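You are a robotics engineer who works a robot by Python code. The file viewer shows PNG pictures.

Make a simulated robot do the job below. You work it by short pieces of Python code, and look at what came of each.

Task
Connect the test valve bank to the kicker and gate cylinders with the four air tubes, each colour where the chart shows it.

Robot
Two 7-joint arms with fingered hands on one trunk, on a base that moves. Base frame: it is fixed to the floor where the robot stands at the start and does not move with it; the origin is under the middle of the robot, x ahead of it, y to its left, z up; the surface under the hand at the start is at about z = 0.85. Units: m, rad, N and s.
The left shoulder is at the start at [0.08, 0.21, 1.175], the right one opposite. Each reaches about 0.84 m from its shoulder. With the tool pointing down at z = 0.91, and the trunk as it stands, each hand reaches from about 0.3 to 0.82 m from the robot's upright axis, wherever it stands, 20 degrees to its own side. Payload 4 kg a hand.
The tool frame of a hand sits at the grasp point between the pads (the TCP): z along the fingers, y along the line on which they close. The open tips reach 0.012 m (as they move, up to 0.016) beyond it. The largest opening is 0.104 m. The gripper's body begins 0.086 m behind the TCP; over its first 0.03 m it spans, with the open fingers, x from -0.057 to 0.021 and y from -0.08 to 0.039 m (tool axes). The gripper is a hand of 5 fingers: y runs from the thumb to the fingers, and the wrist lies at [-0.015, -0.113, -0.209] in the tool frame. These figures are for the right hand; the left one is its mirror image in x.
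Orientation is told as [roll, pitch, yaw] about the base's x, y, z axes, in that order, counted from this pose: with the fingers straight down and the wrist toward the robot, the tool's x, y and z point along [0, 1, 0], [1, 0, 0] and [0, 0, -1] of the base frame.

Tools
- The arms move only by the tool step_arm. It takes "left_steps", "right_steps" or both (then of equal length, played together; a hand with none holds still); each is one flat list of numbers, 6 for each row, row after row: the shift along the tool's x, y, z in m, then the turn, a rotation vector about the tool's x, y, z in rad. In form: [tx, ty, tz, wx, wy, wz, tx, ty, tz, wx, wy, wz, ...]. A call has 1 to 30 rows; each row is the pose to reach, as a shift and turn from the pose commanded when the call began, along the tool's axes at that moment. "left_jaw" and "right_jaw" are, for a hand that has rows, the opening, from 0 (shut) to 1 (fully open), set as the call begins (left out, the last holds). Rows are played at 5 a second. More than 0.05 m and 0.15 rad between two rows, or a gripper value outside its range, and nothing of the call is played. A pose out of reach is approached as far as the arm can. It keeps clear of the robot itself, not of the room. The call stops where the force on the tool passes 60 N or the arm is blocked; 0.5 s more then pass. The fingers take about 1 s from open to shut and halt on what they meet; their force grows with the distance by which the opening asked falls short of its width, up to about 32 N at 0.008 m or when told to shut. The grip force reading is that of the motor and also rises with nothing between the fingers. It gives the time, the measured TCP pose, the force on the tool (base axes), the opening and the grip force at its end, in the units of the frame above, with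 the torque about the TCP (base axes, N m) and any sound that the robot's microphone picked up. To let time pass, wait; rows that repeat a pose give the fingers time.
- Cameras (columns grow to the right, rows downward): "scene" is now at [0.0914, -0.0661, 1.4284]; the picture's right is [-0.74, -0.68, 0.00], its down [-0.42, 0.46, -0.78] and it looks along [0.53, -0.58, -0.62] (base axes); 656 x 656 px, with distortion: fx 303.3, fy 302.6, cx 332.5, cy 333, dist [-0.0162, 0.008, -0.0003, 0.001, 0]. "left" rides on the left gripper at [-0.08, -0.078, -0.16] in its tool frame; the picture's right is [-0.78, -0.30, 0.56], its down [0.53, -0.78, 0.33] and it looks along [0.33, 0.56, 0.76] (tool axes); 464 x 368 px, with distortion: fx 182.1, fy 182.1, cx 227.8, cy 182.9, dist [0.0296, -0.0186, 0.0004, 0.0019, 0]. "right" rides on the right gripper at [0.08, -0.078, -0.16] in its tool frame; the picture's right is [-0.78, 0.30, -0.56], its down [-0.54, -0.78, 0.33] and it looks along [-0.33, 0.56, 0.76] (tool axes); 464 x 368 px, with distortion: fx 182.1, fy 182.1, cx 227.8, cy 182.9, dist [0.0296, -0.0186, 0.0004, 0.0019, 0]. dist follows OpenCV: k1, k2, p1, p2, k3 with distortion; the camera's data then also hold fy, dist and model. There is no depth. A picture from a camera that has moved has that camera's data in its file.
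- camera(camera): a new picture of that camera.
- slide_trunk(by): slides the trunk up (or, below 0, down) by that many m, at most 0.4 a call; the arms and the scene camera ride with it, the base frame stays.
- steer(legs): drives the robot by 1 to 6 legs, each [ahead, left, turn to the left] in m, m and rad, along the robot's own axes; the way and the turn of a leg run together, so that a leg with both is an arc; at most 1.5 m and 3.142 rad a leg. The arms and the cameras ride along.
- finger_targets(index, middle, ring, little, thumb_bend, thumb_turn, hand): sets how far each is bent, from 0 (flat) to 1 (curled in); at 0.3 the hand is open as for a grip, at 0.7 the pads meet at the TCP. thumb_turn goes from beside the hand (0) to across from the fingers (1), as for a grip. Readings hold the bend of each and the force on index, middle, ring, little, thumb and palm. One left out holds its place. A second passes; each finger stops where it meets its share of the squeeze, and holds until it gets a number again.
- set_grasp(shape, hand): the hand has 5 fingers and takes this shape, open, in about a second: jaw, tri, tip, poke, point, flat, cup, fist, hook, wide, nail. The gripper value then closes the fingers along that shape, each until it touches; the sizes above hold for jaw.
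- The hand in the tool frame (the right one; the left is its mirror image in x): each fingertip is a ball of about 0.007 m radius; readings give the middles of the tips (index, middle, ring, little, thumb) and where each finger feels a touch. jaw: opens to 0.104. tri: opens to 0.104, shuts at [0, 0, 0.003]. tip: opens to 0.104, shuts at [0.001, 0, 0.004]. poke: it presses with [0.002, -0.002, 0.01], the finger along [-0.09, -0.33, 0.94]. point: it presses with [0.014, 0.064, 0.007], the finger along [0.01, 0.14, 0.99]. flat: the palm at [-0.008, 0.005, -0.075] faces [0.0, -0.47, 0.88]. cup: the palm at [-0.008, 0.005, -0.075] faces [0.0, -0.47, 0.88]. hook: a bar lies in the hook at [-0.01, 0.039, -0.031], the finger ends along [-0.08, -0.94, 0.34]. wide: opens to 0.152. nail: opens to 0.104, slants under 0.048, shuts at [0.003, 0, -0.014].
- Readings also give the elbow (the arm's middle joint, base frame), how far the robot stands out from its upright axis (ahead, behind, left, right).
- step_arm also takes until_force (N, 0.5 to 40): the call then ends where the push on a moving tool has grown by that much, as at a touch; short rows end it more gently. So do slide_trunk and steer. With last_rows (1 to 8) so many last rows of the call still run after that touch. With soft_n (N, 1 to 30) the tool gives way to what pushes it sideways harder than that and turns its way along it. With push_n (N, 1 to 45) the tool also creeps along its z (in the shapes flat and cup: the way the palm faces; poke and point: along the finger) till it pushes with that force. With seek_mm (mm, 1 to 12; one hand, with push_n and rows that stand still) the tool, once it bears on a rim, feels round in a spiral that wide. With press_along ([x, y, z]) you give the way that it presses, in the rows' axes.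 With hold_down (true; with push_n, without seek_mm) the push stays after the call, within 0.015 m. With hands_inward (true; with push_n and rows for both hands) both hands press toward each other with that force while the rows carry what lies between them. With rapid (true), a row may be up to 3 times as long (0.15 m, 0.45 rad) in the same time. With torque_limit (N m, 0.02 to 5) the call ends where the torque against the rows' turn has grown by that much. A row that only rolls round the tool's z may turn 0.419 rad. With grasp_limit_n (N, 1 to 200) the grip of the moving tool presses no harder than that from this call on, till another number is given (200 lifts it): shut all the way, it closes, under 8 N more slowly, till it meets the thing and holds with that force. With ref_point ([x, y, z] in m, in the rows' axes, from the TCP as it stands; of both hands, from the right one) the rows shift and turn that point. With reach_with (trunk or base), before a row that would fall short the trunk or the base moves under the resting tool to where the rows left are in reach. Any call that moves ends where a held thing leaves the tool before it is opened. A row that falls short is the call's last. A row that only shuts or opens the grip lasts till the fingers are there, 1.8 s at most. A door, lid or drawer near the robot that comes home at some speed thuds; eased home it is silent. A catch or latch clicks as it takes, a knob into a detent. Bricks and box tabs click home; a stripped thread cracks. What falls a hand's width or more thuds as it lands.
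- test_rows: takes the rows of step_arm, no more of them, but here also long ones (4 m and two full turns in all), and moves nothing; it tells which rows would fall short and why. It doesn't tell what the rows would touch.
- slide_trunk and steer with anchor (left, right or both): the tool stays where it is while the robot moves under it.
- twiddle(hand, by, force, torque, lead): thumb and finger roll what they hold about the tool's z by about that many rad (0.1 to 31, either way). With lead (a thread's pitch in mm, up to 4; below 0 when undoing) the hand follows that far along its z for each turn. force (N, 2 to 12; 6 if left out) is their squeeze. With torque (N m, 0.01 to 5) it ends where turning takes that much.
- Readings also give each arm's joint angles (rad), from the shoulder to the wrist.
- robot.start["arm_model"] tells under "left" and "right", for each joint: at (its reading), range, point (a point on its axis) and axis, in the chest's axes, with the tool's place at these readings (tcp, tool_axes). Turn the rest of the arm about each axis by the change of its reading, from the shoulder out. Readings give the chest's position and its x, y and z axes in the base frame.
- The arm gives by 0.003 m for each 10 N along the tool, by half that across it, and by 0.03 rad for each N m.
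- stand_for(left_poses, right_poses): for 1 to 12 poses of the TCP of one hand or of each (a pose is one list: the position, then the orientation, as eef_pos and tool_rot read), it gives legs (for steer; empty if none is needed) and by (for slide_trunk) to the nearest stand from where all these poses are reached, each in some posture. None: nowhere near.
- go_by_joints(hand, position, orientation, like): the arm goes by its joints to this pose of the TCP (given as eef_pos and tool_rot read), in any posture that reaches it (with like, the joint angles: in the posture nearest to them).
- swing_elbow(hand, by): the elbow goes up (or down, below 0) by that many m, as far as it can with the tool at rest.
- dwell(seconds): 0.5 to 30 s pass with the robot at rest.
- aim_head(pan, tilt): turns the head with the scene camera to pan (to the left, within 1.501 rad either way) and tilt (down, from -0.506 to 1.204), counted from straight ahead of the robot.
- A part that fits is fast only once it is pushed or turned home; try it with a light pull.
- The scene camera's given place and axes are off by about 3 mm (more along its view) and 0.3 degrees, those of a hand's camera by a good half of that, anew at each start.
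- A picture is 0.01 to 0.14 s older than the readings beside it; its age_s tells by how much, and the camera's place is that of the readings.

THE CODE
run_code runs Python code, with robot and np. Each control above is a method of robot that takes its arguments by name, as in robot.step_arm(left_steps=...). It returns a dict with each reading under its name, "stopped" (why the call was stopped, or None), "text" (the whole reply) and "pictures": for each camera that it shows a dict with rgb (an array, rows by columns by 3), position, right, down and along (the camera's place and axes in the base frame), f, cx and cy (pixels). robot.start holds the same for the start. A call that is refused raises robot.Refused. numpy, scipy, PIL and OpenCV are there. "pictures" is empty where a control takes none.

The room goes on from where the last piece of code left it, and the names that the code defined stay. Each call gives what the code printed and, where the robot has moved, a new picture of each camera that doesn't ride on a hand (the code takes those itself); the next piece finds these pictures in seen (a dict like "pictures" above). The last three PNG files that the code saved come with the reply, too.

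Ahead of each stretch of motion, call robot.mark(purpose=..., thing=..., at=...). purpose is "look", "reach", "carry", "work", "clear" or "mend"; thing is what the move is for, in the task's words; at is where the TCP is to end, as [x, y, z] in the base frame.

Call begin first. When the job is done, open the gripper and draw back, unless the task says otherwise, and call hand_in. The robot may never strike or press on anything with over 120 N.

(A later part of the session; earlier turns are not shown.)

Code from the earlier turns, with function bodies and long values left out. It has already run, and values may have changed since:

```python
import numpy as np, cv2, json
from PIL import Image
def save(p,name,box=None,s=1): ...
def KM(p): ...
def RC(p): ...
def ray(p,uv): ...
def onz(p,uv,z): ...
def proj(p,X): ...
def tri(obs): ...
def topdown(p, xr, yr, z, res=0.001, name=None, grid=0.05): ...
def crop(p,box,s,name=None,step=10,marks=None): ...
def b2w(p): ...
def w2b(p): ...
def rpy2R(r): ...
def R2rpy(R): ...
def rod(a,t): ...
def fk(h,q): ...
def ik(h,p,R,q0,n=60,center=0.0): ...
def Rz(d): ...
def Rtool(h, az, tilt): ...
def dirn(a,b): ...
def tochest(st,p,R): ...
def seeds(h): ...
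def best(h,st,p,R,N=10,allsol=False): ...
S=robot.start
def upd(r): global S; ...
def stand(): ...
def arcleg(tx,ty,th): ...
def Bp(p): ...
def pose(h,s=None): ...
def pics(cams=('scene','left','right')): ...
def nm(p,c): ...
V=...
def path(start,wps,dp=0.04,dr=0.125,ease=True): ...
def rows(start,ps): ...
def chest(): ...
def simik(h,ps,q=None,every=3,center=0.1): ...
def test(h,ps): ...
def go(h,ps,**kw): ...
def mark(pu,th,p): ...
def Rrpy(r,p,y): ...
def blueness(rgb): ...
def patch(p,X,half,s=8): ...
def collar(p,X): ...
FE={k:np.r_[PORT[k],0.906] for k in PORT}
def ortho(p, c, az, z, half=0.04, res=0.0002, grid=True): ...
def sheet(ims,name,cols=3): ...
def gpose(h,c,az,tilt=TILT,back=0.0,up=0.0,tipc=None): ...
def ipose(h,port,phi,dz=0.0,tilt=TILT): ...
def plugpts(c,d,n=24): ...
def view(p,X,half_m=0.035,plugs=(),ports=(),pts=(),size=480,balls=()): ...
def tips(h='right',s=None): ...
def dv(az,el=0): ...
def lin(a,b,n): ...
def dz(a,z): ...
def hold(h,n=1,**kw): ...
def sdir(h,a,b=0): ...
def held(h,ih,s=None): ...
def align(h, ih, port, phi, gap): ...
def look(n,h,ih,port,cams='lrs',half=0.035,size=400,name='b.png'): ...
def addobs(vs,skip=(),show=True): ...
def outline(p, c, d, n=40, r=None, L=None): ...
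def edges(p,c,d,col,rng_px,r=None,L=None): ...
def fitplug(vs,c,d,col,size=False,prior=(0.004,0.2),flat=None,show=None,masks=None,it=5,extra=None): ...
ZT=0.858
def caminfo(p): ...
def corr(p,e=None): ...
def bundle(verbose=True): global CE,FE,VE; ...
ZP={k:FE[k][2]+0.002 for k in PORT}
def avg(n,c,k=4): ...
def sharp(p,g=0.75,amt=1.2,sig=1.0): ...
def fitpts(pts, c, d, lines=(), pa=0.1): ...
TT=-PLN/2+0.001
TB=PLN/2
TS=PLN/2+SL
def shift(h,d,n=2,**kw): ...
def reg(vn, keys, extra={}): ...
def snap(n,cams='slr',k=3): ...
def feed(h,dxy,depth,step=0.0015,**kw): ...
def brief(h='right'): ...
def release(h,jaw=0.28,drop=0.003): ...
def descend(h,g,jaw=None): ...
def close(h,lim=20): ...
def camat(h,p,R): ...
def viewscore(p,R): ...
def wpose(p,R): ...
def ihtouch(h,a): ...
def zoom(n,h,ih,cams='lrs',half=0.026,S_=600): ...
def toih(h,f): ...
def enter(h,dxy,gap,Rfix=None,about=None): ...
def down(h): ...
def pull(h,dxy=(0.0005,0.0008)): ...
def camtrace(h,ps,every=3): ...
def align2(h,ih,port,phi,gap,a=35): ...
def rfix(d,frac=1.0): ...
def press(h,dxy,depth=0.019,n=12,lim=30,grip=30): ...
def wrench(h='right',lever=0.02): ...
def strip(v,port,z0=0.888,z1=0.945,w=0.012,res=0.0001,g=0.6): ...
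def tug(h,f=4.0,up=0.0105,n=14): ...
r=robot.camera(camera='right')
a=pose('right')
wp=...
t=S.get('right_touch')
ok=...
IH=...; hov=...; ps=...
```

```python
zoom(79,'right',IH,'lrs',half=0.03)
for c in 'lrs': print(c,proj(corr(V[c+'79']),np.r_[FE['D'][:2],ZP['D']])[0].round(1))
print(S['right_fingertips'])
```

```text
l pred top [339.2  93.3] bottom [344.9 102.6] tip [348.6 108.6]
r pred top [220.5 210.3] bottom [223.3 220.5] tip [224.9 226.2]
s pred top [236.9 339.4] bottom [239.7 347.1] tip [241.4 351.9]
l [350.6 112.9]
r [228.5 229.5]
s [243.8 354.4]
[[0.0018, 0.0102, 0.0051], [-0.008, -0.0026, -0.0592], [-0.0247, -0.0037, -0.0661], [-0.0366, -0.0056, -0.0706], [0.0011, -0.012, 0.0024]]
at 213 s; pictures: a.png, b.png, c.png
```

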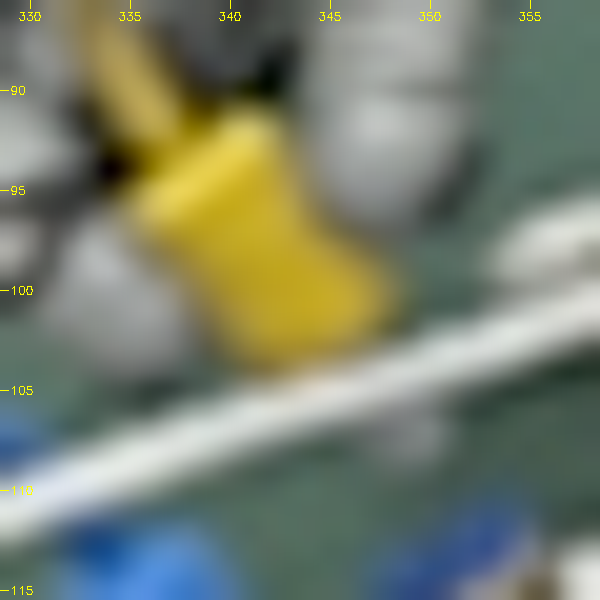

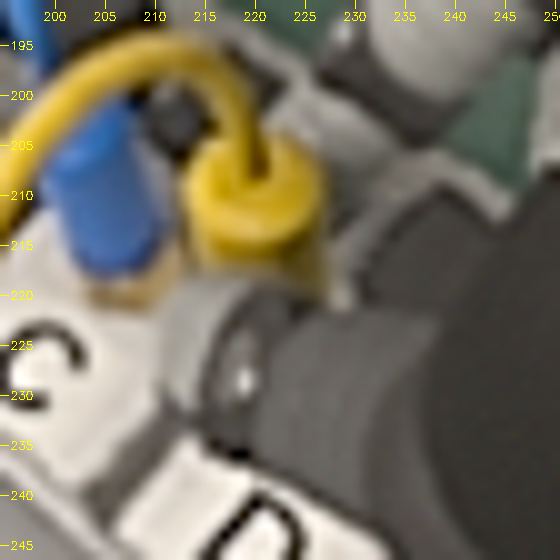

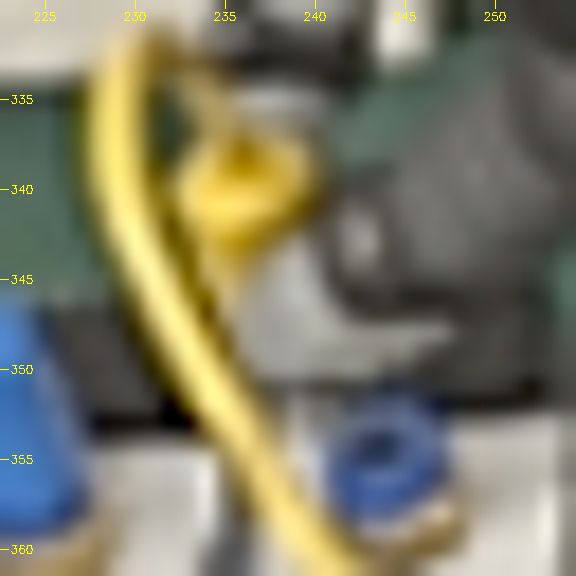

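```python
hp=held('right',IH)
f=fitpts([('l79',TT,(338.7,93.6)),('l79',TB,(344.6,102.0)),('l79',TS,(348.9,107.9)),('r79',TT,(219.9,209.2)),('s79',TT,(236.0,339.4))],*hp,lines=[('r79',(221.2,219.0))])
tip=f[0]+f[1]*TS; print(hp,f,tip[:2]-FE['D'][:2],tip[2]-ZP['D'])
IH2=toih('right',f); print(IH2)
look(79,'right',IH2,'D')
```

```text
res [-0.  -0.3  0.3  0.3  0.1  0.2 -0.3 -0.1  0.2 -0.3  0.2]
(array([0.27655175, 0.48882649, 0.94537464]), array([ 9.17134192e-04,  5.72512198e-03, -9.99983191e-01])) (array([0.27603572, 0.49000716, 0.94638302]), array([-0.05880452,  0.01485726, -0.99815895])) [-0.0047097  0.0033147] 0.01278992456743333
(array([ 0.00258143, -0.00043186,  0.00372052]), array([-0.64494482, -0.05191558,  0.76246373]))
at 213 s; pictures: b.png
```

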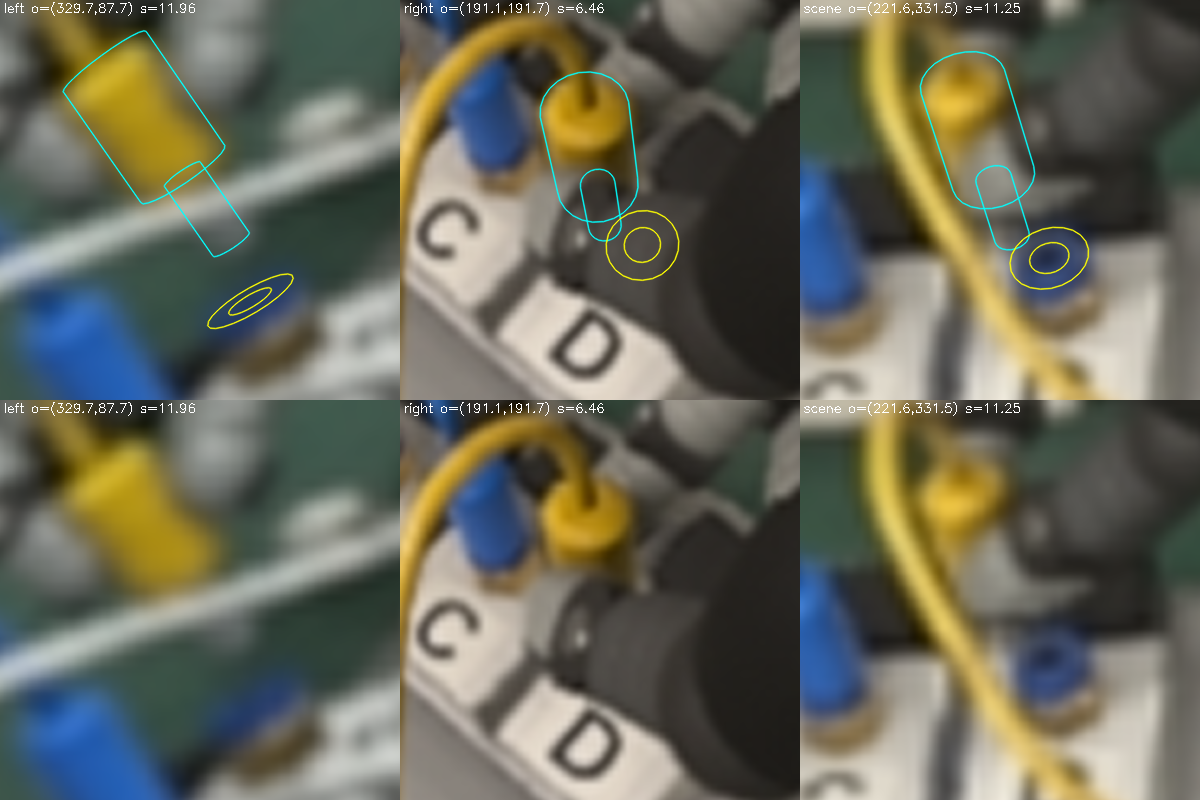

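```python
mark('work','yellow tube plug into valve D',pose('right')[0]+[0.0045,-0.003,-0.028])
ih_=enter('right',np.array([0.0045,-0.0028]),0.0128,Rfix=rfix(f[1],0.6),about=tip)
wrench()
snap(80); reg('l80',['D','GO','GI','KI']); reg('s80',['D','GO','GI']); look(80,'right',IH2,'D')
```

```text
STOPPED: stopped in row 9 (right hand): the force on the tool changed by as much as was asked; the commanded pose now lies on the row's line, as far along as the tool got
right t 215.1 pos [0.2802 0.4829 0.9295] z [-0.226  0.621 -0.751] F [-0.5 -0.9 -1.4] w 0.0048 g 16.3 ff [17.2, 0.1, 0.1, 0.1, 17.8, 0.1] q [0.382, 1.285, -1.587, 1.532, 1.18, -0.597, 1.073] elb [0.13 0.02 1.08] HEARD None
sunk 0.0179 in hole 0.0051 [[0.001, 0.0067, 0.0038], None, None, None, [0.0005, -0.0071, 0.0026]]
F [-0.5 -0.9 -1.4] T [-0.001 -0.022 -0.01 ] M grip [ 0.004 -0.022 -0.012] M hole [ 0.021 -0.032 -0.012]
l80 ['D', 'GO', 'GI', 'KI'] [-0.   0.2  0.4  0.3 -0.  -0.1 -0.3 -0.5] [-1.9 -2.3  1.3 -0.8 -0.2 -6.5]
s80 ['D', 'GO', 'GI'] [ 0.3 -1.8 -0.1  0.2 -0.   0.1] [ 0.1  0.  -0.1 -0.1 -0.4 -0.2]
at 215 s; pictures: scene, b.png
```

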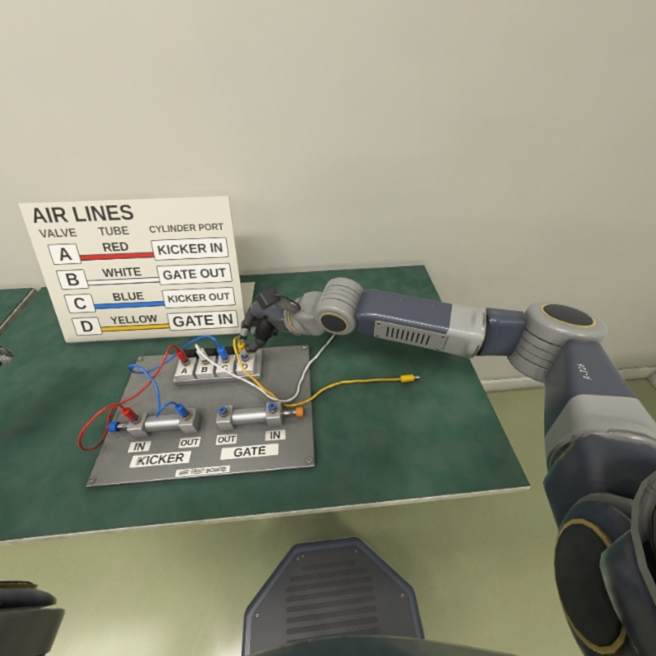

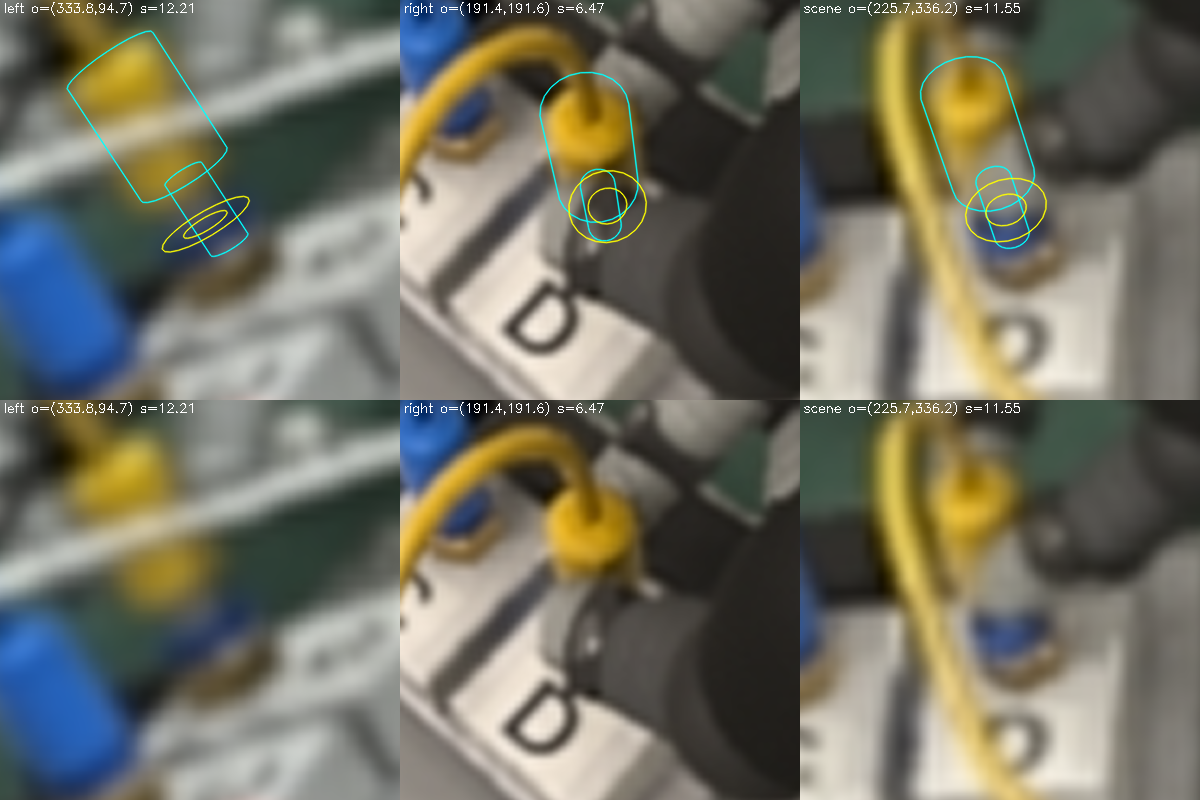

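```python
r=press('right',(-0.0015,-0.0018),depth=0.0195)
wrench(); print(r.get('heard'))
```

```text
right t 217.9 pos [0.2816 0.4817 0.9185] z [-0.218  0.626 -0.748] F [ 1.4  2.2 14.7] w 0.0043 g 29.7 ff [28.6, 0.1, 0.0, 0.0, 29.3, 0.1] q [0.391, 1.25, -1.599, 1.524, 1.152, -0.569, 1.059] elb [0.12 0.01 1.07] HEARD snap
sunk 0.011 [[0.0023, 0.0082, 0.0051], None, None, None, [0.0018, -0.0054, 0.0033]]
F [ 1.4  2.2 14.7] T [ 0.122 -0.057  0.01 ] M grip [ 0.051 -0.058  0.017] M hole [ 0.006 -0.029  0.017]
snap
at 218 s; pictures: scene
```

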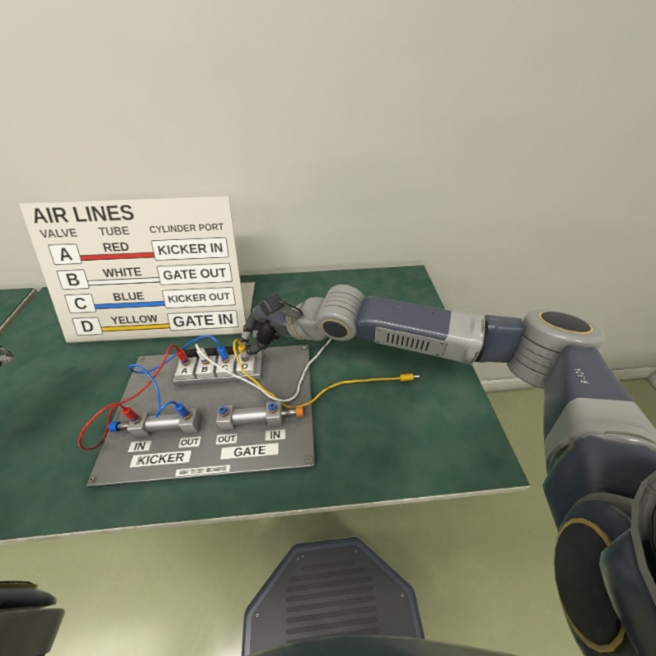

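```python
z0=pose('right')[0][2]
shift('right',(0.0008,0.0012,0.0118),4); wrench(); print('rose',pose('right')[0][2]-z0)
snap(81); reg('l81',['GO','GI','KI']); reg('s81',['GO','GI'])
Image.fromarray(np.hstack([strip('l81',k) for k in ['D','C','A']]+[strip('s81',k) for k in ['D','C','A']])).save('a.png')
Image.fromarray(ortho(V['s81'],(0.27,0.33),0,ZT,half=0.22,res=0.0005,grid=False)).save('b.png')
```

```text
right t 219.2 pos [0.2804 0.4829 0.9216] z [-0.224  0.613 -0.757] F [-0.7  0.4 -2.7] w 0.0033 g 23.9 ff [20.1, 0.0, 0.0, 0.1, 21.1, 0.1] q [0.382, 1.262, -1.588, 1.529, 1.155, -0.6, 1.07] elb [0.12 0.02 1.07] HEARD None
F [-0.7  0.4 -2.7] T [-0.013  0.005 -0.06 ] M grip [-0.004  0.005 -0.062] M hole [-0.011 -0.009 -0.062]
rose 0.0030999999999999917
l81 ['GO', 'GI', 'KI'] [ 0.5  0.2 -0.1  0.  -0.3 -0.3] [-1.5 -2.2  1.7 -2.5  0.7 -7.3]
s81 ['GO', 'GI'] [-0.  -0.   0.1  0.1] [ 0.1  0.1 -0.   0.2 -0.1 -0. ]
at 219 s; pictures: scene, a.png, b.png
```

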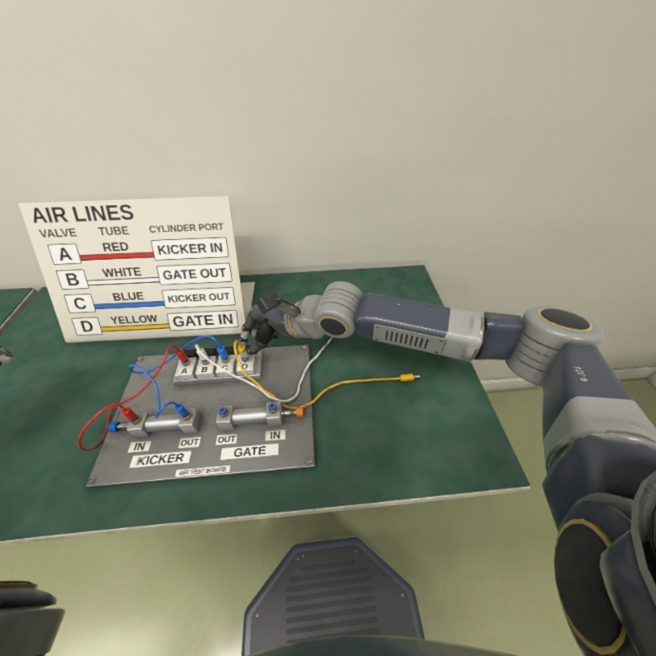

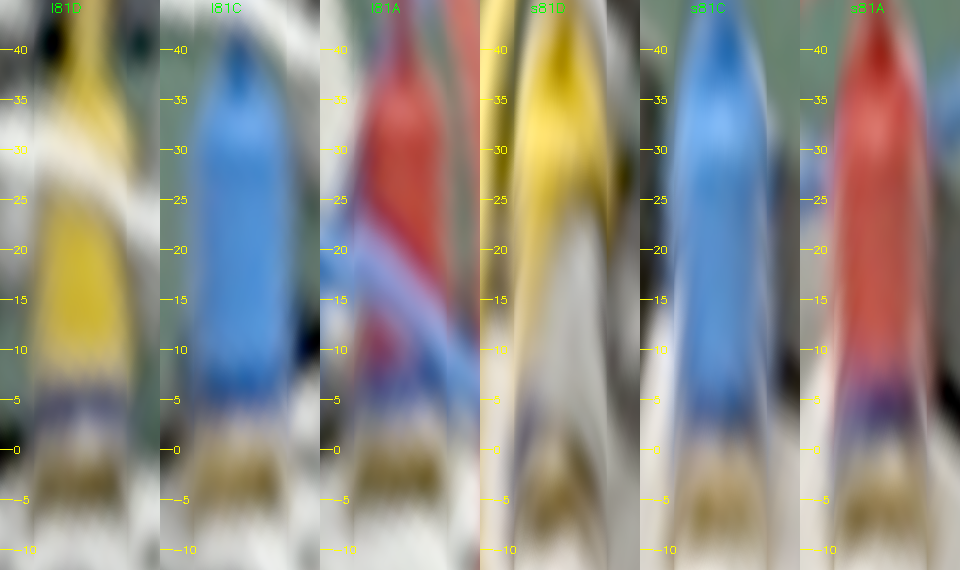

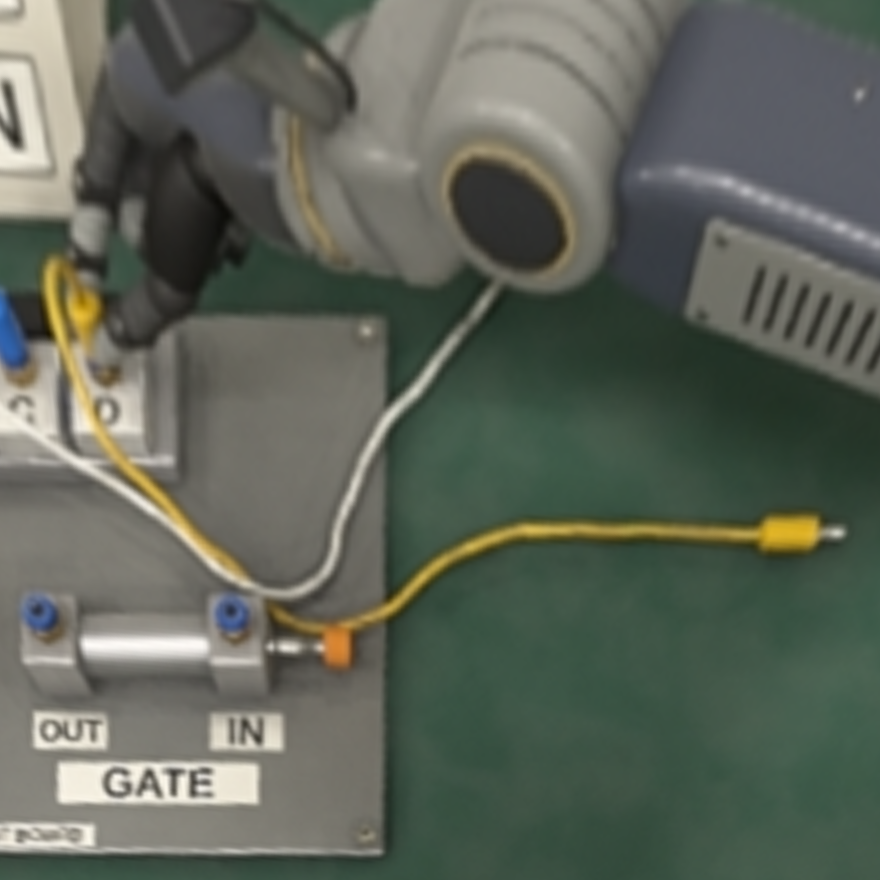

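```python
wp2=np.array([0.3858,0.2766,ZT]); az=-29
pre=gpose('right',wp2,az,back=0.015,up=0.02); g=gpose('right',wp2,az)
a=pose('right')
w1=(a[0]-0.035*a[1][:,2]+[0,0,0.002],a[1])
w2_=(np.array([0.315,0.41,0.985]),Rtool('right',-60,-22))
w3=(np.array([0.36,0.32,0.96]),Rtool('right',-42,20))
ps=path(a,[w1,w2_,w3,pre])
print(len(ps)); q=simik('right',ps,every=2); camtrace('right',ps,2)
q=simik('right',lin(pre,g,3),q=q,every=1); camtrace('right',[g],1)
print(robot.test_rows(right_steps=rows(a,ps))['text'])
```

```text
16
0 err 0.0000 mg 0.91 [ 0.42  1.26 -1.53  1.54  1.21 -0.66  1.  ] elb [0.12 0.01 1.07] wr [0.23 0.29 1.08]
2 err 0.0000 mg 0.80 [ 0.43  1.37 -1.41  1.52  1.35 -0.88  0.78] elb [0.12 0.01 1.1 ] wr [0.25 0.27 1.14]
4 err 0.0000 mg 0.74 [ 0.41  1.43 -1.35  1.46  1.34 -1.05  0.6 ] elb [0.13 0.01 1.11] wr [0.26 0.27 1.18]
6 err 0.0000 mg 0.71 [ 0.42  1.45 -1.35  1.47  1.24 -1.12  0.45] elb [0.13 0.01 1.12] wr [0.26 0.27 1.18]
8 err 0.0000 mg 0.71 [ 0.43  1.46 -1.39  1.51  1.12 -1.14  0.32] elb [0.13 0.   1.12] wr [0.25 0.27 1.18]
10 err 0.0000 mg 0.72 [ 0.45  1.44 -1.44  1.56  0.96 -1.15  0.22] elb [0.12 0.   1.12] wr [0.24 0.27 1.16]
12 err 0.0000 mg 0.82 [ 0.5   1.35 -1.51  1.65  0.7  -1.09  0.15] elb [ 0.11 -0.01  1.09] wr [0.22 0.27 1.12]
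14 err 0.0000 mg 0.87 [ 0.58  1.19 -1.62  1.7   0.35 -0.99  0.09] elb [ 0.09 -0.02  1.05] wr [0.2  0.26 1.06]
15 err 0.0000 mg 0.87 [ 0.6   1.12 -1.63  1.7   0.26 -0.97  0.05] elb [ 0.08 -0.02  1.03] wr [0.19 0.25 1.04]
cam [(0.22, 0.4, 1.11), (0.24, 0.38, 1.15), (0.24, 0.38, 1.16), (0.23, 0.37, 1.15), (0.22, 0.36, 1.12), (0.21, 0.35, 1.08), (0.2, 0.33, 1.03), (0.19, 0.3, 0.96), (0.19, 0.3, 0.94)]
0 err 0.0000 mg 0.89 [ 0.6   1.07 -1.61  1.68  0.23 -0.95  0.01] elb [ 0.07 -0.02  1.02] wr [0.2  0.25 1.03]
1 err 0.0000 mg 0.92 [ 0.61  1.03 -1.6   1.65  0.2  -0.92 -0.03] elb [ 0.06 -0.02  1.01] wr [0.2  0.25 1.02]
2 err 0.0000 mg 0.94 [ 0.61  0.98 -1.58  1.62  0.18 -0.9  -0.06] elb [ 0.06 -0.01  0.99] wr [0.2  0.25 1.01]
cam [(0.2, 0.29, 0.91), (0.2, 0.29, 0.91)]
every row is in reach
right fingertips at the last pose, as now bent (base frame): [[0.559, -0.584, 0.888], [0.584, -0.548, 0.937], [0.577, -0.551, 0.955], [0.574, -0.552, 0.967], [0.546, -0.567, 0.89]]
at 219 s; pictures: scene
```

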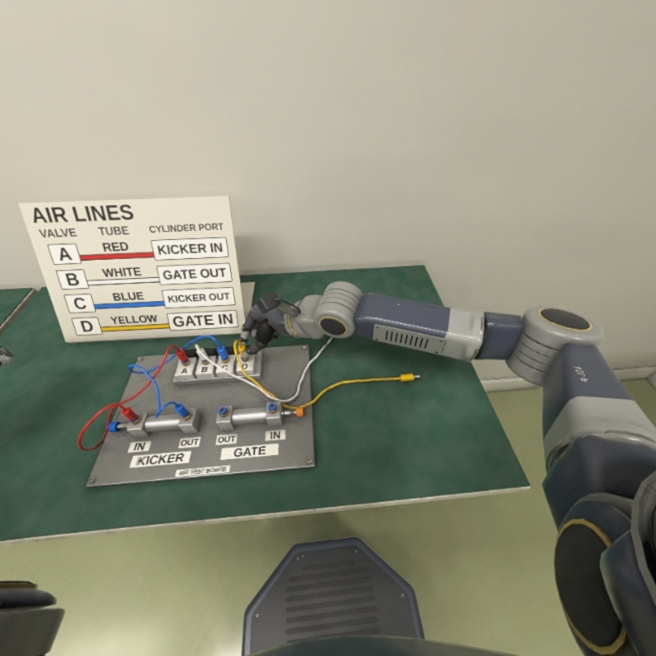

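```python
a=pose('right')
mark('clear','yellow tube plug in valve D',a[0]-0.035*a[1][:,2])
release('right',0.26,0.0015)
a=pose('right')
mark('reach','white tube plug',pre[0])
w1=(a[0]-0.035*a[1][:,2]+[0,0,0.002],a[1])
ps=path(a,[w1,w2_,w3,pre])
go('right',ps)
snap(82)
d=dv(az)
sheet([view(V['r82'],wp2,0.035,plugs=[(wp2,d)],size=500),view(V['r82'],wp2,0.035,size=500),ortho(V['r82'],wp2,az,ZT,half=0.05,res=0.0002)],'a.png',3)
save(V['r82'],'b.png',s=2)
```

```text
right t 220.4 pos [0.2808 0.4813 0.9225] z [-0.225  0.616 -0.755] F [ 0.2 -0.5  0.4] w 0.0276 g 0.1 ff [0.0, 0.0, 0.1, 0.0, 0.0, 0.0] q [0.384, 1.262, -1.588, 1.527, 1.159, -0.597, 1.063] elb [0.12 0.02 1.07] HEARD None
right t 224.2 pos [0.3741 0.2848 0.89  ] z [ 0.65  -0.361 -0.668] F [ 0.1 -0.8 -0.1] w 0.0282 g 0.3 ff [0.2, 0.1, 0.0, 0.0, 0.0, 0.0] q [0.483, 1.532, -1.984, 1.7, 0.309, -0.859, 0.571] elb [ 0.12 -0.02  1.15] HEARD None
at 224 s; pictures: scene, a.png, b.png
```

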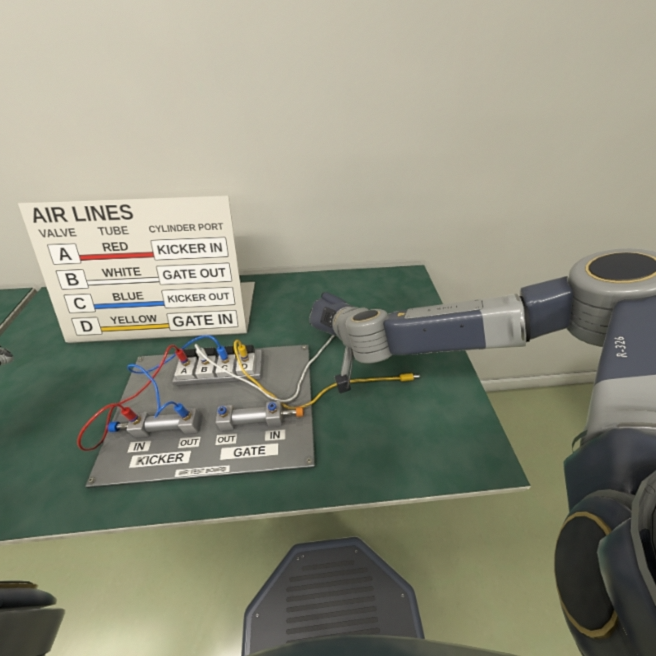

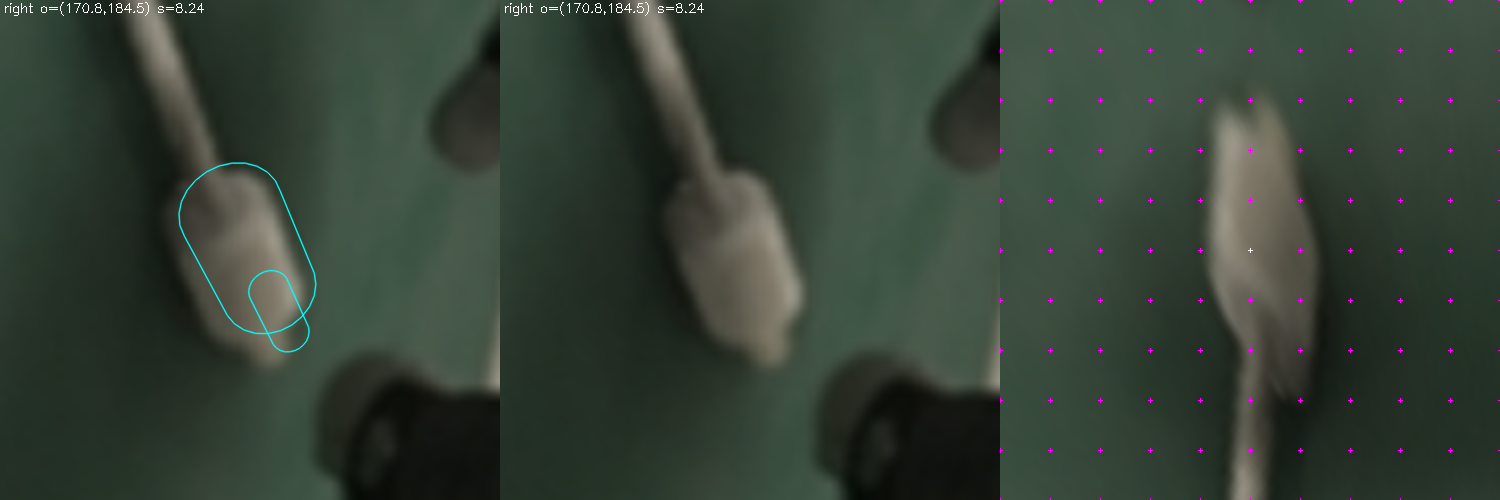

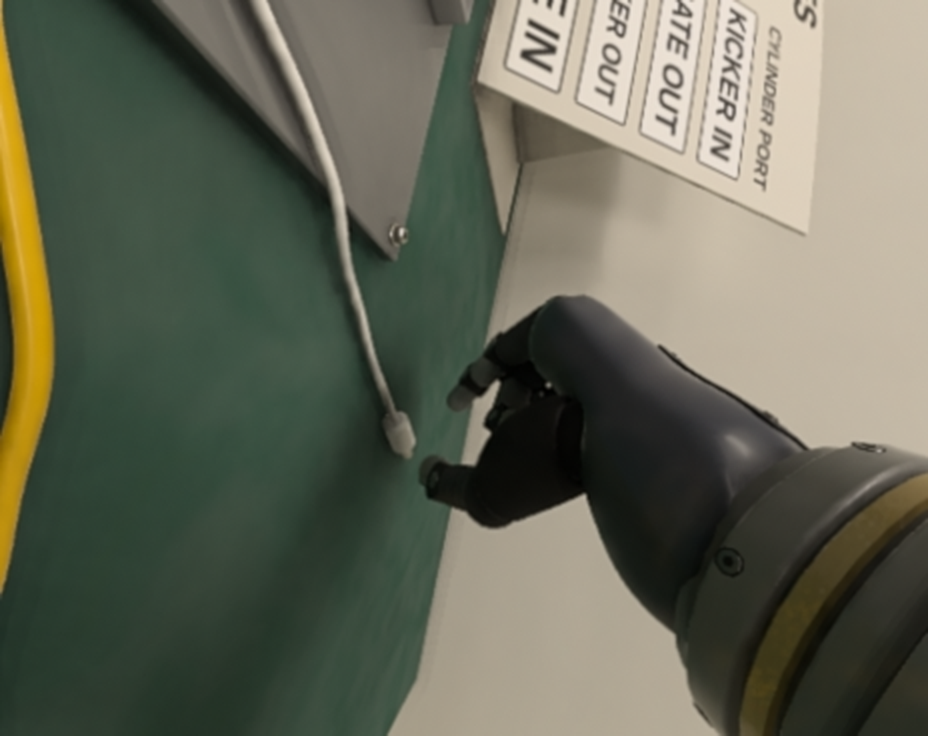

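```python
lft=dv(az+90)
wq=wp2-0.002*lft-0.0012*d
g=gpose('right',wq,az)
mark('reach','white tube plug',g[0])
descend('right',g)
snap(83,'r')
sheet([view(V['r83'],wq,0.035,plugs=[(wq,d)],size=600,balls=tips('right')),view(V['r83'],wq,0.035,size=600)],'a.png',2)
```

```text
STOPPED: stopped in row 10 (right hand): the force on the tool changed by as much as was asked; the commanded pose now lies on the row's line, as far along as the tool got
right t 227.1 pos [0.3814 0.2763 0.8607] z [ 0.648 -0.361 -0.67 ] F [ 0.4 -0.4  0.3] w 0.0279 g 0.1 ff [0.1, 0.0, 0.0, 0.0, 0.3, 0.1] q [0.499, 1.452, -2.012, 1.637, 0.223, -0.813, 0.579] elb [ 0.12 -0.02  1.14] HEARD None
[[0.3944 0.2932 0.8582]
 [0.3734 0.257  0.8589]] None
at 227 s; pictures: scene, a.png
```

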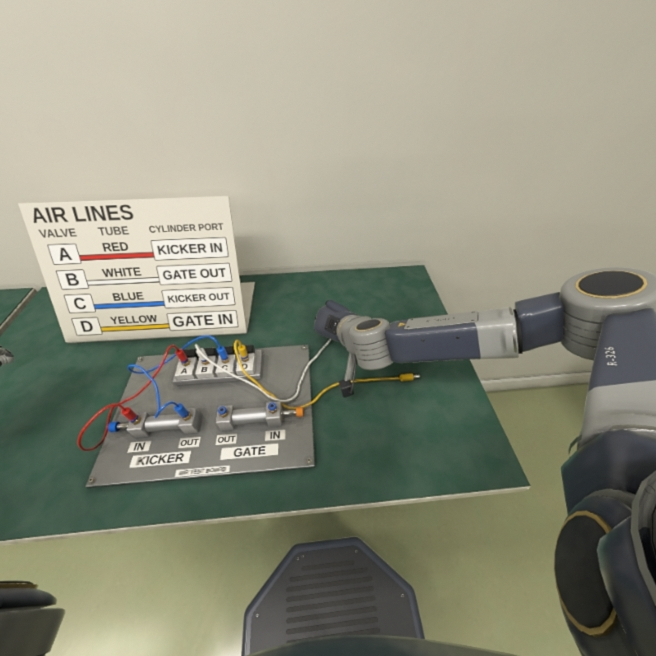

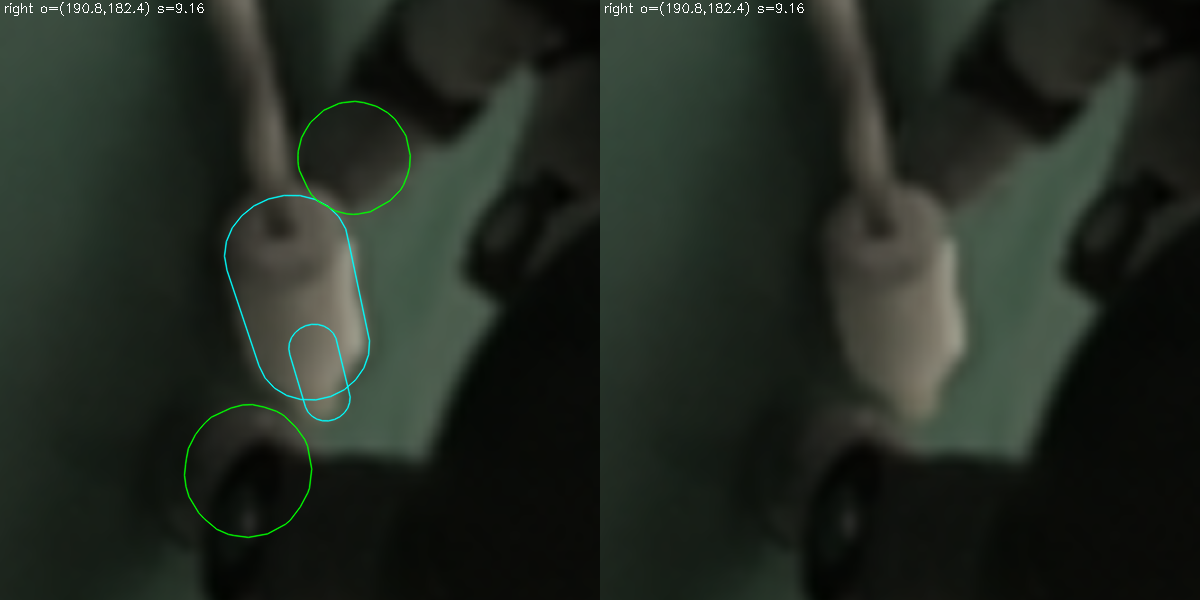

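```python
close('right')
IH=ihtouch('right',48); print(IH)
snap(84,'r')
hp=held('right',IH)
sheet([view(V['r84'],hp[0],0.035,plugs=[hp],size=600,balls=tips('right')),view(V['r84'],hp[0],0.035,size=600)],'a.png',2)
a=pose('right')
hov=align('right',IH,'GO',112,0.009); print(hov[0])
wp=[(a[0]+[-0.004,0.003,0.035],a[1]),(np.array([0.32,0.35,0.99]),Rtool('right',-43,14)),(np.array([0.23,0.46,1.06]),Rtool('right',-60,-24)),(np.array([0.17,0.508,1.02]),Rtool('right',-67,-39)),(hov[0]+[0,0,0.018],hov[1]),hov]
ps=path(a,wp); print(len(ps)); q=simik('right',ps,every=3); camtrace('right',ps,2)
print(robot.test_rows(right_steps=rows(a,ps))['text'])
```

```text
right t 228.8 pos [0.3813 0.2762 0.8611] z [ 0.649 -0.36  -0.67 ] F [ 0.2 -0.9  2.5] w 0.01 g 8.8 ff [10.8, 0.0, 0.1, 0.1, 9.5, 0.0] q [0.499, 1.452, -2.012, 1.639, 0.22, -0.815, 0.579] elb [ 0.12 -0.02  1.14] HEARD None
[[0.0021, 0.0074, 0.0049], None, None, None, [0.0009, -0.0074, 0.004]] [0.0011, 0.0103, 0.0046] [-0.0001, -0.0125, 0.0032]
(array([0.0015 , 0.     , 0.00445]), array([-0.66913061,  0.        ,  0.74314483]))
[0.16055239 0.51119086 0.94451582]
18
0 err 0.0000 mg 0.66 [ 0.55  1.41 -1.91  1.67  0.28 -0.84  0.43] elb [ 0.11 -0.02  1.12] wr [0.2  0.25 1.03]
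3 err 0.0000 mg 0.74 [ 0.51  1.42 -1.54  1.7   0.75 -1.08  0.21] elb [ 0.11 -0.02  1.12] wr [0.21 0.27 1.13]
6 err 0.0000 mg 0.70 [ 0.4   1.46 -1.33  1.62  1.05 -1.28  0.33] elb [0.13 0.01 1.12] wr [0.22 0.29 1.2 ]
9 err 0.0000 mg 0.66 [ 0.32  1.47 -1.18  1.61  1.19 -1.35  0.6 ] elb [0.14 0.03 1.12] wr [0.21 0.3  1.24]
12 err 0.0000 mg 0.69 [ 0.26  1.42 -1.11  1.68  1.21 -1.32  0.96] elb [0.14 0.05 1.11] wr [0.18 0.32 1.24]
15 err 0.0000 mg 0.66 [ 0.27  1.13 -1.28  1.91  0.87 -1.12  1.37] elb [0.12 0.06 1.03] wr [0.12 0.33 1.15]
17 err 0.0000 mg 0.67 [ 0.33  0.96 -1.41  1.9   0.72 -0.99  1.34] elb [0.09 0.05 0.99] wr [0.11 0.33 1.09]
cam [(0.19, 0.29, 0.93), (0.19, 0.31, 1.01), (0.18, 0.35, 1.07), (0.18, 0.37, 1.13), (0.18, 0.39, 1.18), (0.17, 0.41, 1.22), (0.16, 0.43, 1.24), (0.12, 0.44, 1.21), (0.11, 0.44, 1.14), (0.11, 0.44, 1.12)]
every row is in reach
right fingertips at the last pose, as now bent (base frame): [[0.852, -0.476, 0.942], [0.807, -0.461, 0.977], [0.789, -0.458, 0.973], [0.777, -0.457, 0.97], [0.851, -0.453, 0.942]]
at 229 s; pictures: scene, a.png
```

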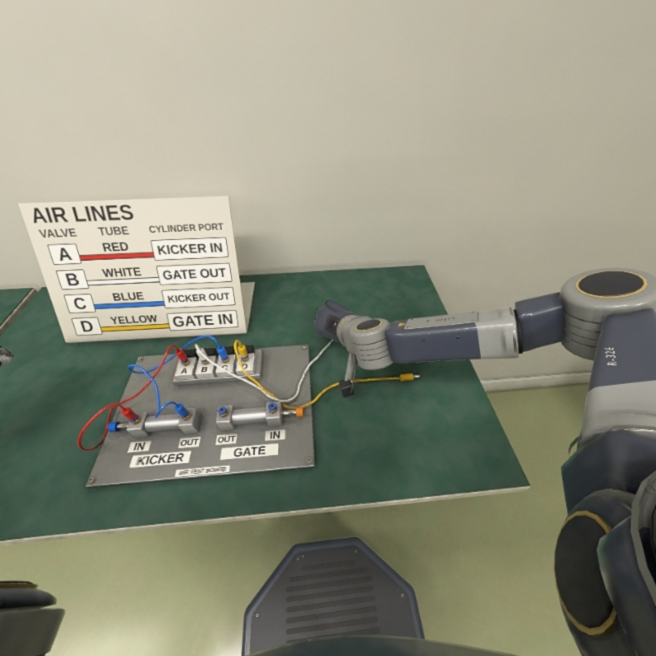

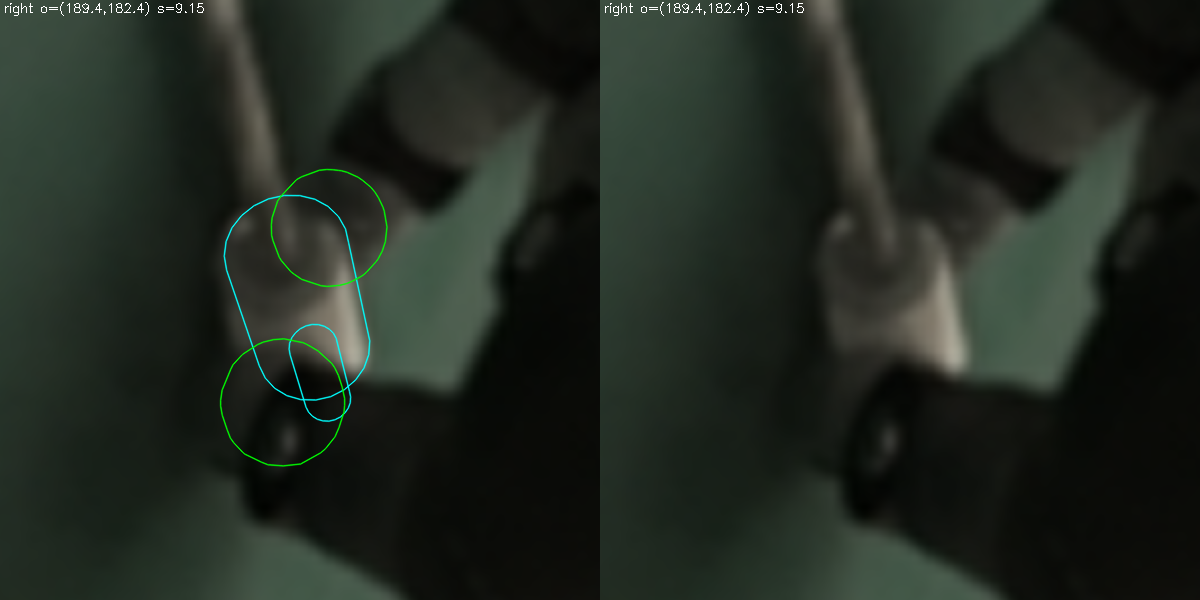

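```python
mark('carry','white tube plug to GATE OUT',hov[0])
go('right',ps[:14]); print(S.get('right_touch'))
rest=ps[14:]
snap(85,k=0)
save(V['r85'],'a.png',s=2); save(V['l85'],'b.png',s=2); save(V['s85'],'c.png',box=(60,250,440,490),s=3)
```

```text
right t 232.2 pos [0.2017 0.4826 1.0497] z [-0.231  0.448 -0.864] F [-1.3 -1.5 -0.4] w 0.0101 g 8.9 ff [7.8, 0.1, 0.1, 0.0, 7.5, 0.1] q [0.344, 1.717, -1.454, 1.775, 1.382, -0.915, 1.267] elb [0.14 0.02 1.2 ] HEARD None
[[0.0019, 0.0058, 0.0044], None, None, None, [0.0005, -0.0075, 0.0043]]
at 233 s; pictures: scene, a.png, b.png, c.png
```

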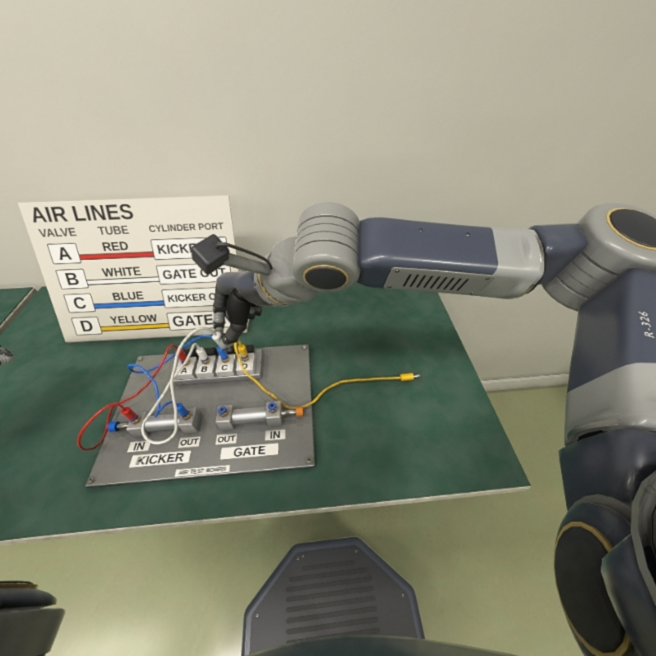

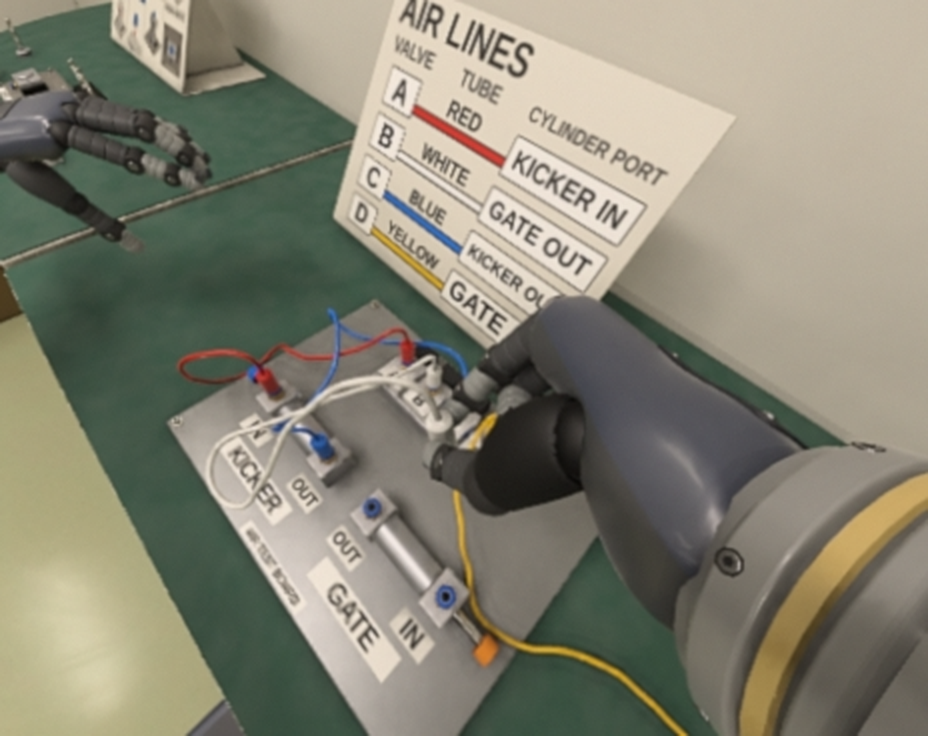

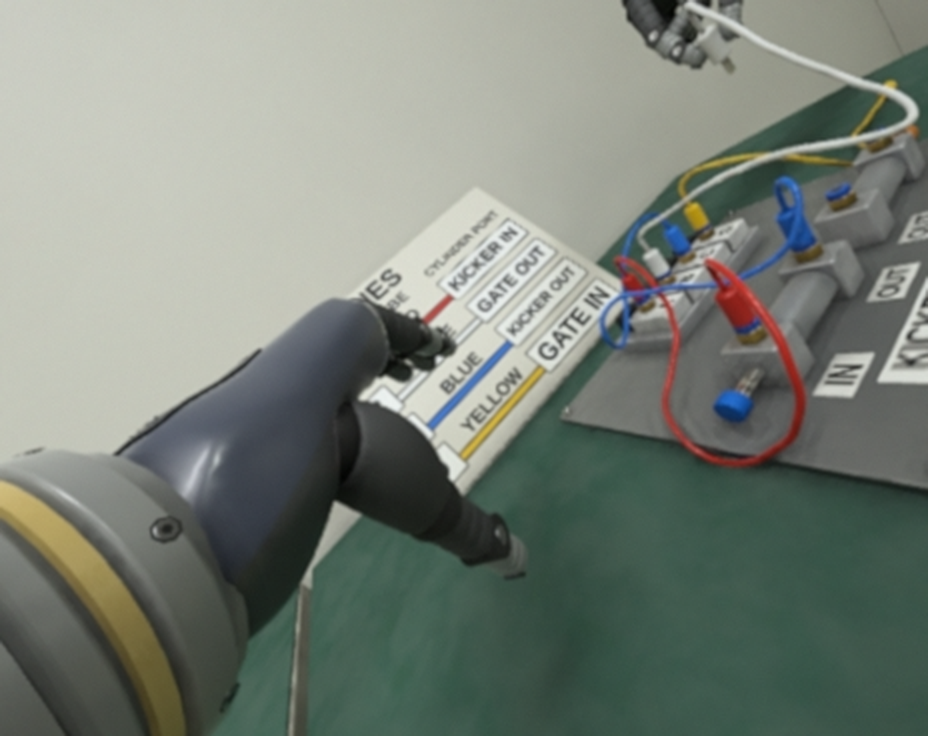

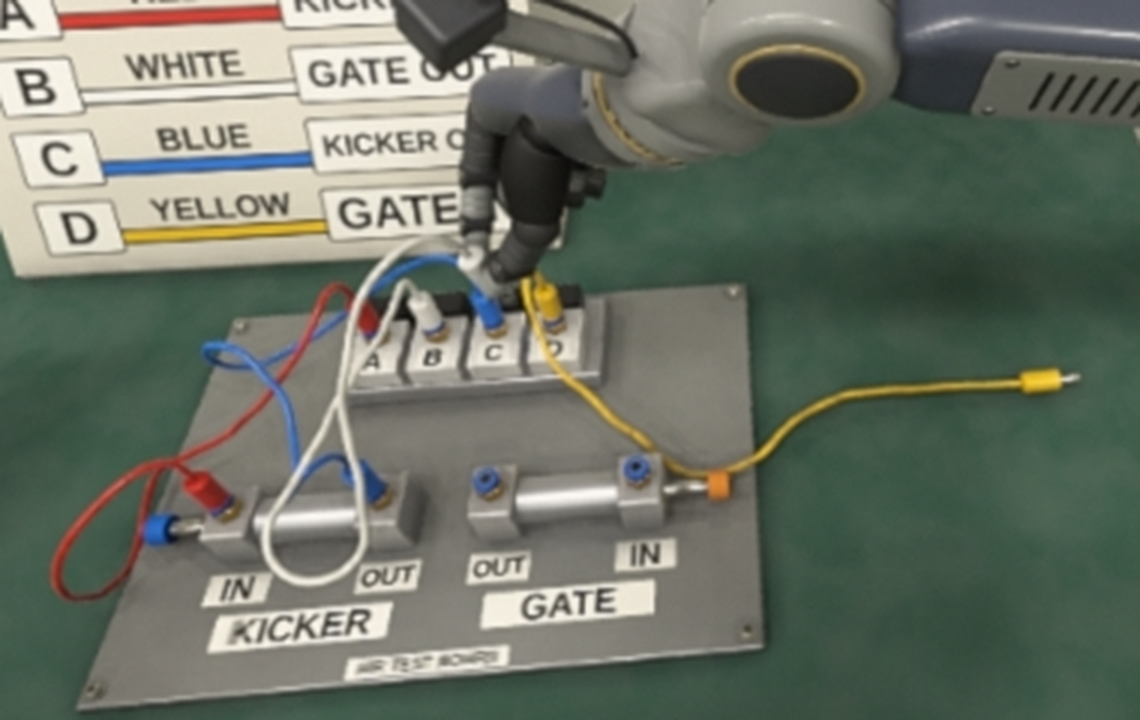

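```python
IH=ihtouch('right',48); hov=align('right',IH,'GO',112,0.009)
ps=path(pose('right'),[(np.array([0.168,0.506,1.01]),Rtool('right',-67,-39)),(hov[0]+[0,0,0.018],hov[1]),hov])
go('right',ps); print(S.get('right_touch'))
IH=ihtouch('right',48)
snap(86)
reg('l86',['D','GO','GI','KI']); reg('r86',['GO','GI']); reg('s86',['GO','GI'])
look(86,'right',IH,'GO')
save(V['r86'],'a.png',s=2)
```

```text
right t 235.6 pos [0.1613 0.5115 0.9443] z [-0.253  0.62  -0.742] F [ 0.  -0.1  0.8] w 0.0102 g 9.1 ff [7.8, 0.0, 0.0, 0.1, 7.4, 0.0] q [0.333, 1.349, -1.688, 1.895, 0.744, -0.738, 1.724] elb [0.13 0.03 1.1 ] HEARD None
[[0.0018, 0.0061, 0.005], None, None, None, [0.0006, -0.0085, 0.0041]]
l86 ['GO', 'GI', 'KI'] [-1.7  1.3  0.6 -0.1  0.1 -0.5] [ 0.1 -1.9  2.8 -0.6  1.2 -3.4]
r86 ['GI'] [-0. -0.] [-0.5 -0.6  0.5 -1.   0.8 -0.1]
s86 ['GO', 'GI'] [-0.1 -0.9  0.1  0.4] [-0.  -0.2  0.  -0.4 -0.  -0.5]
at 236 s; pictures: scene, b.png, a.png
```

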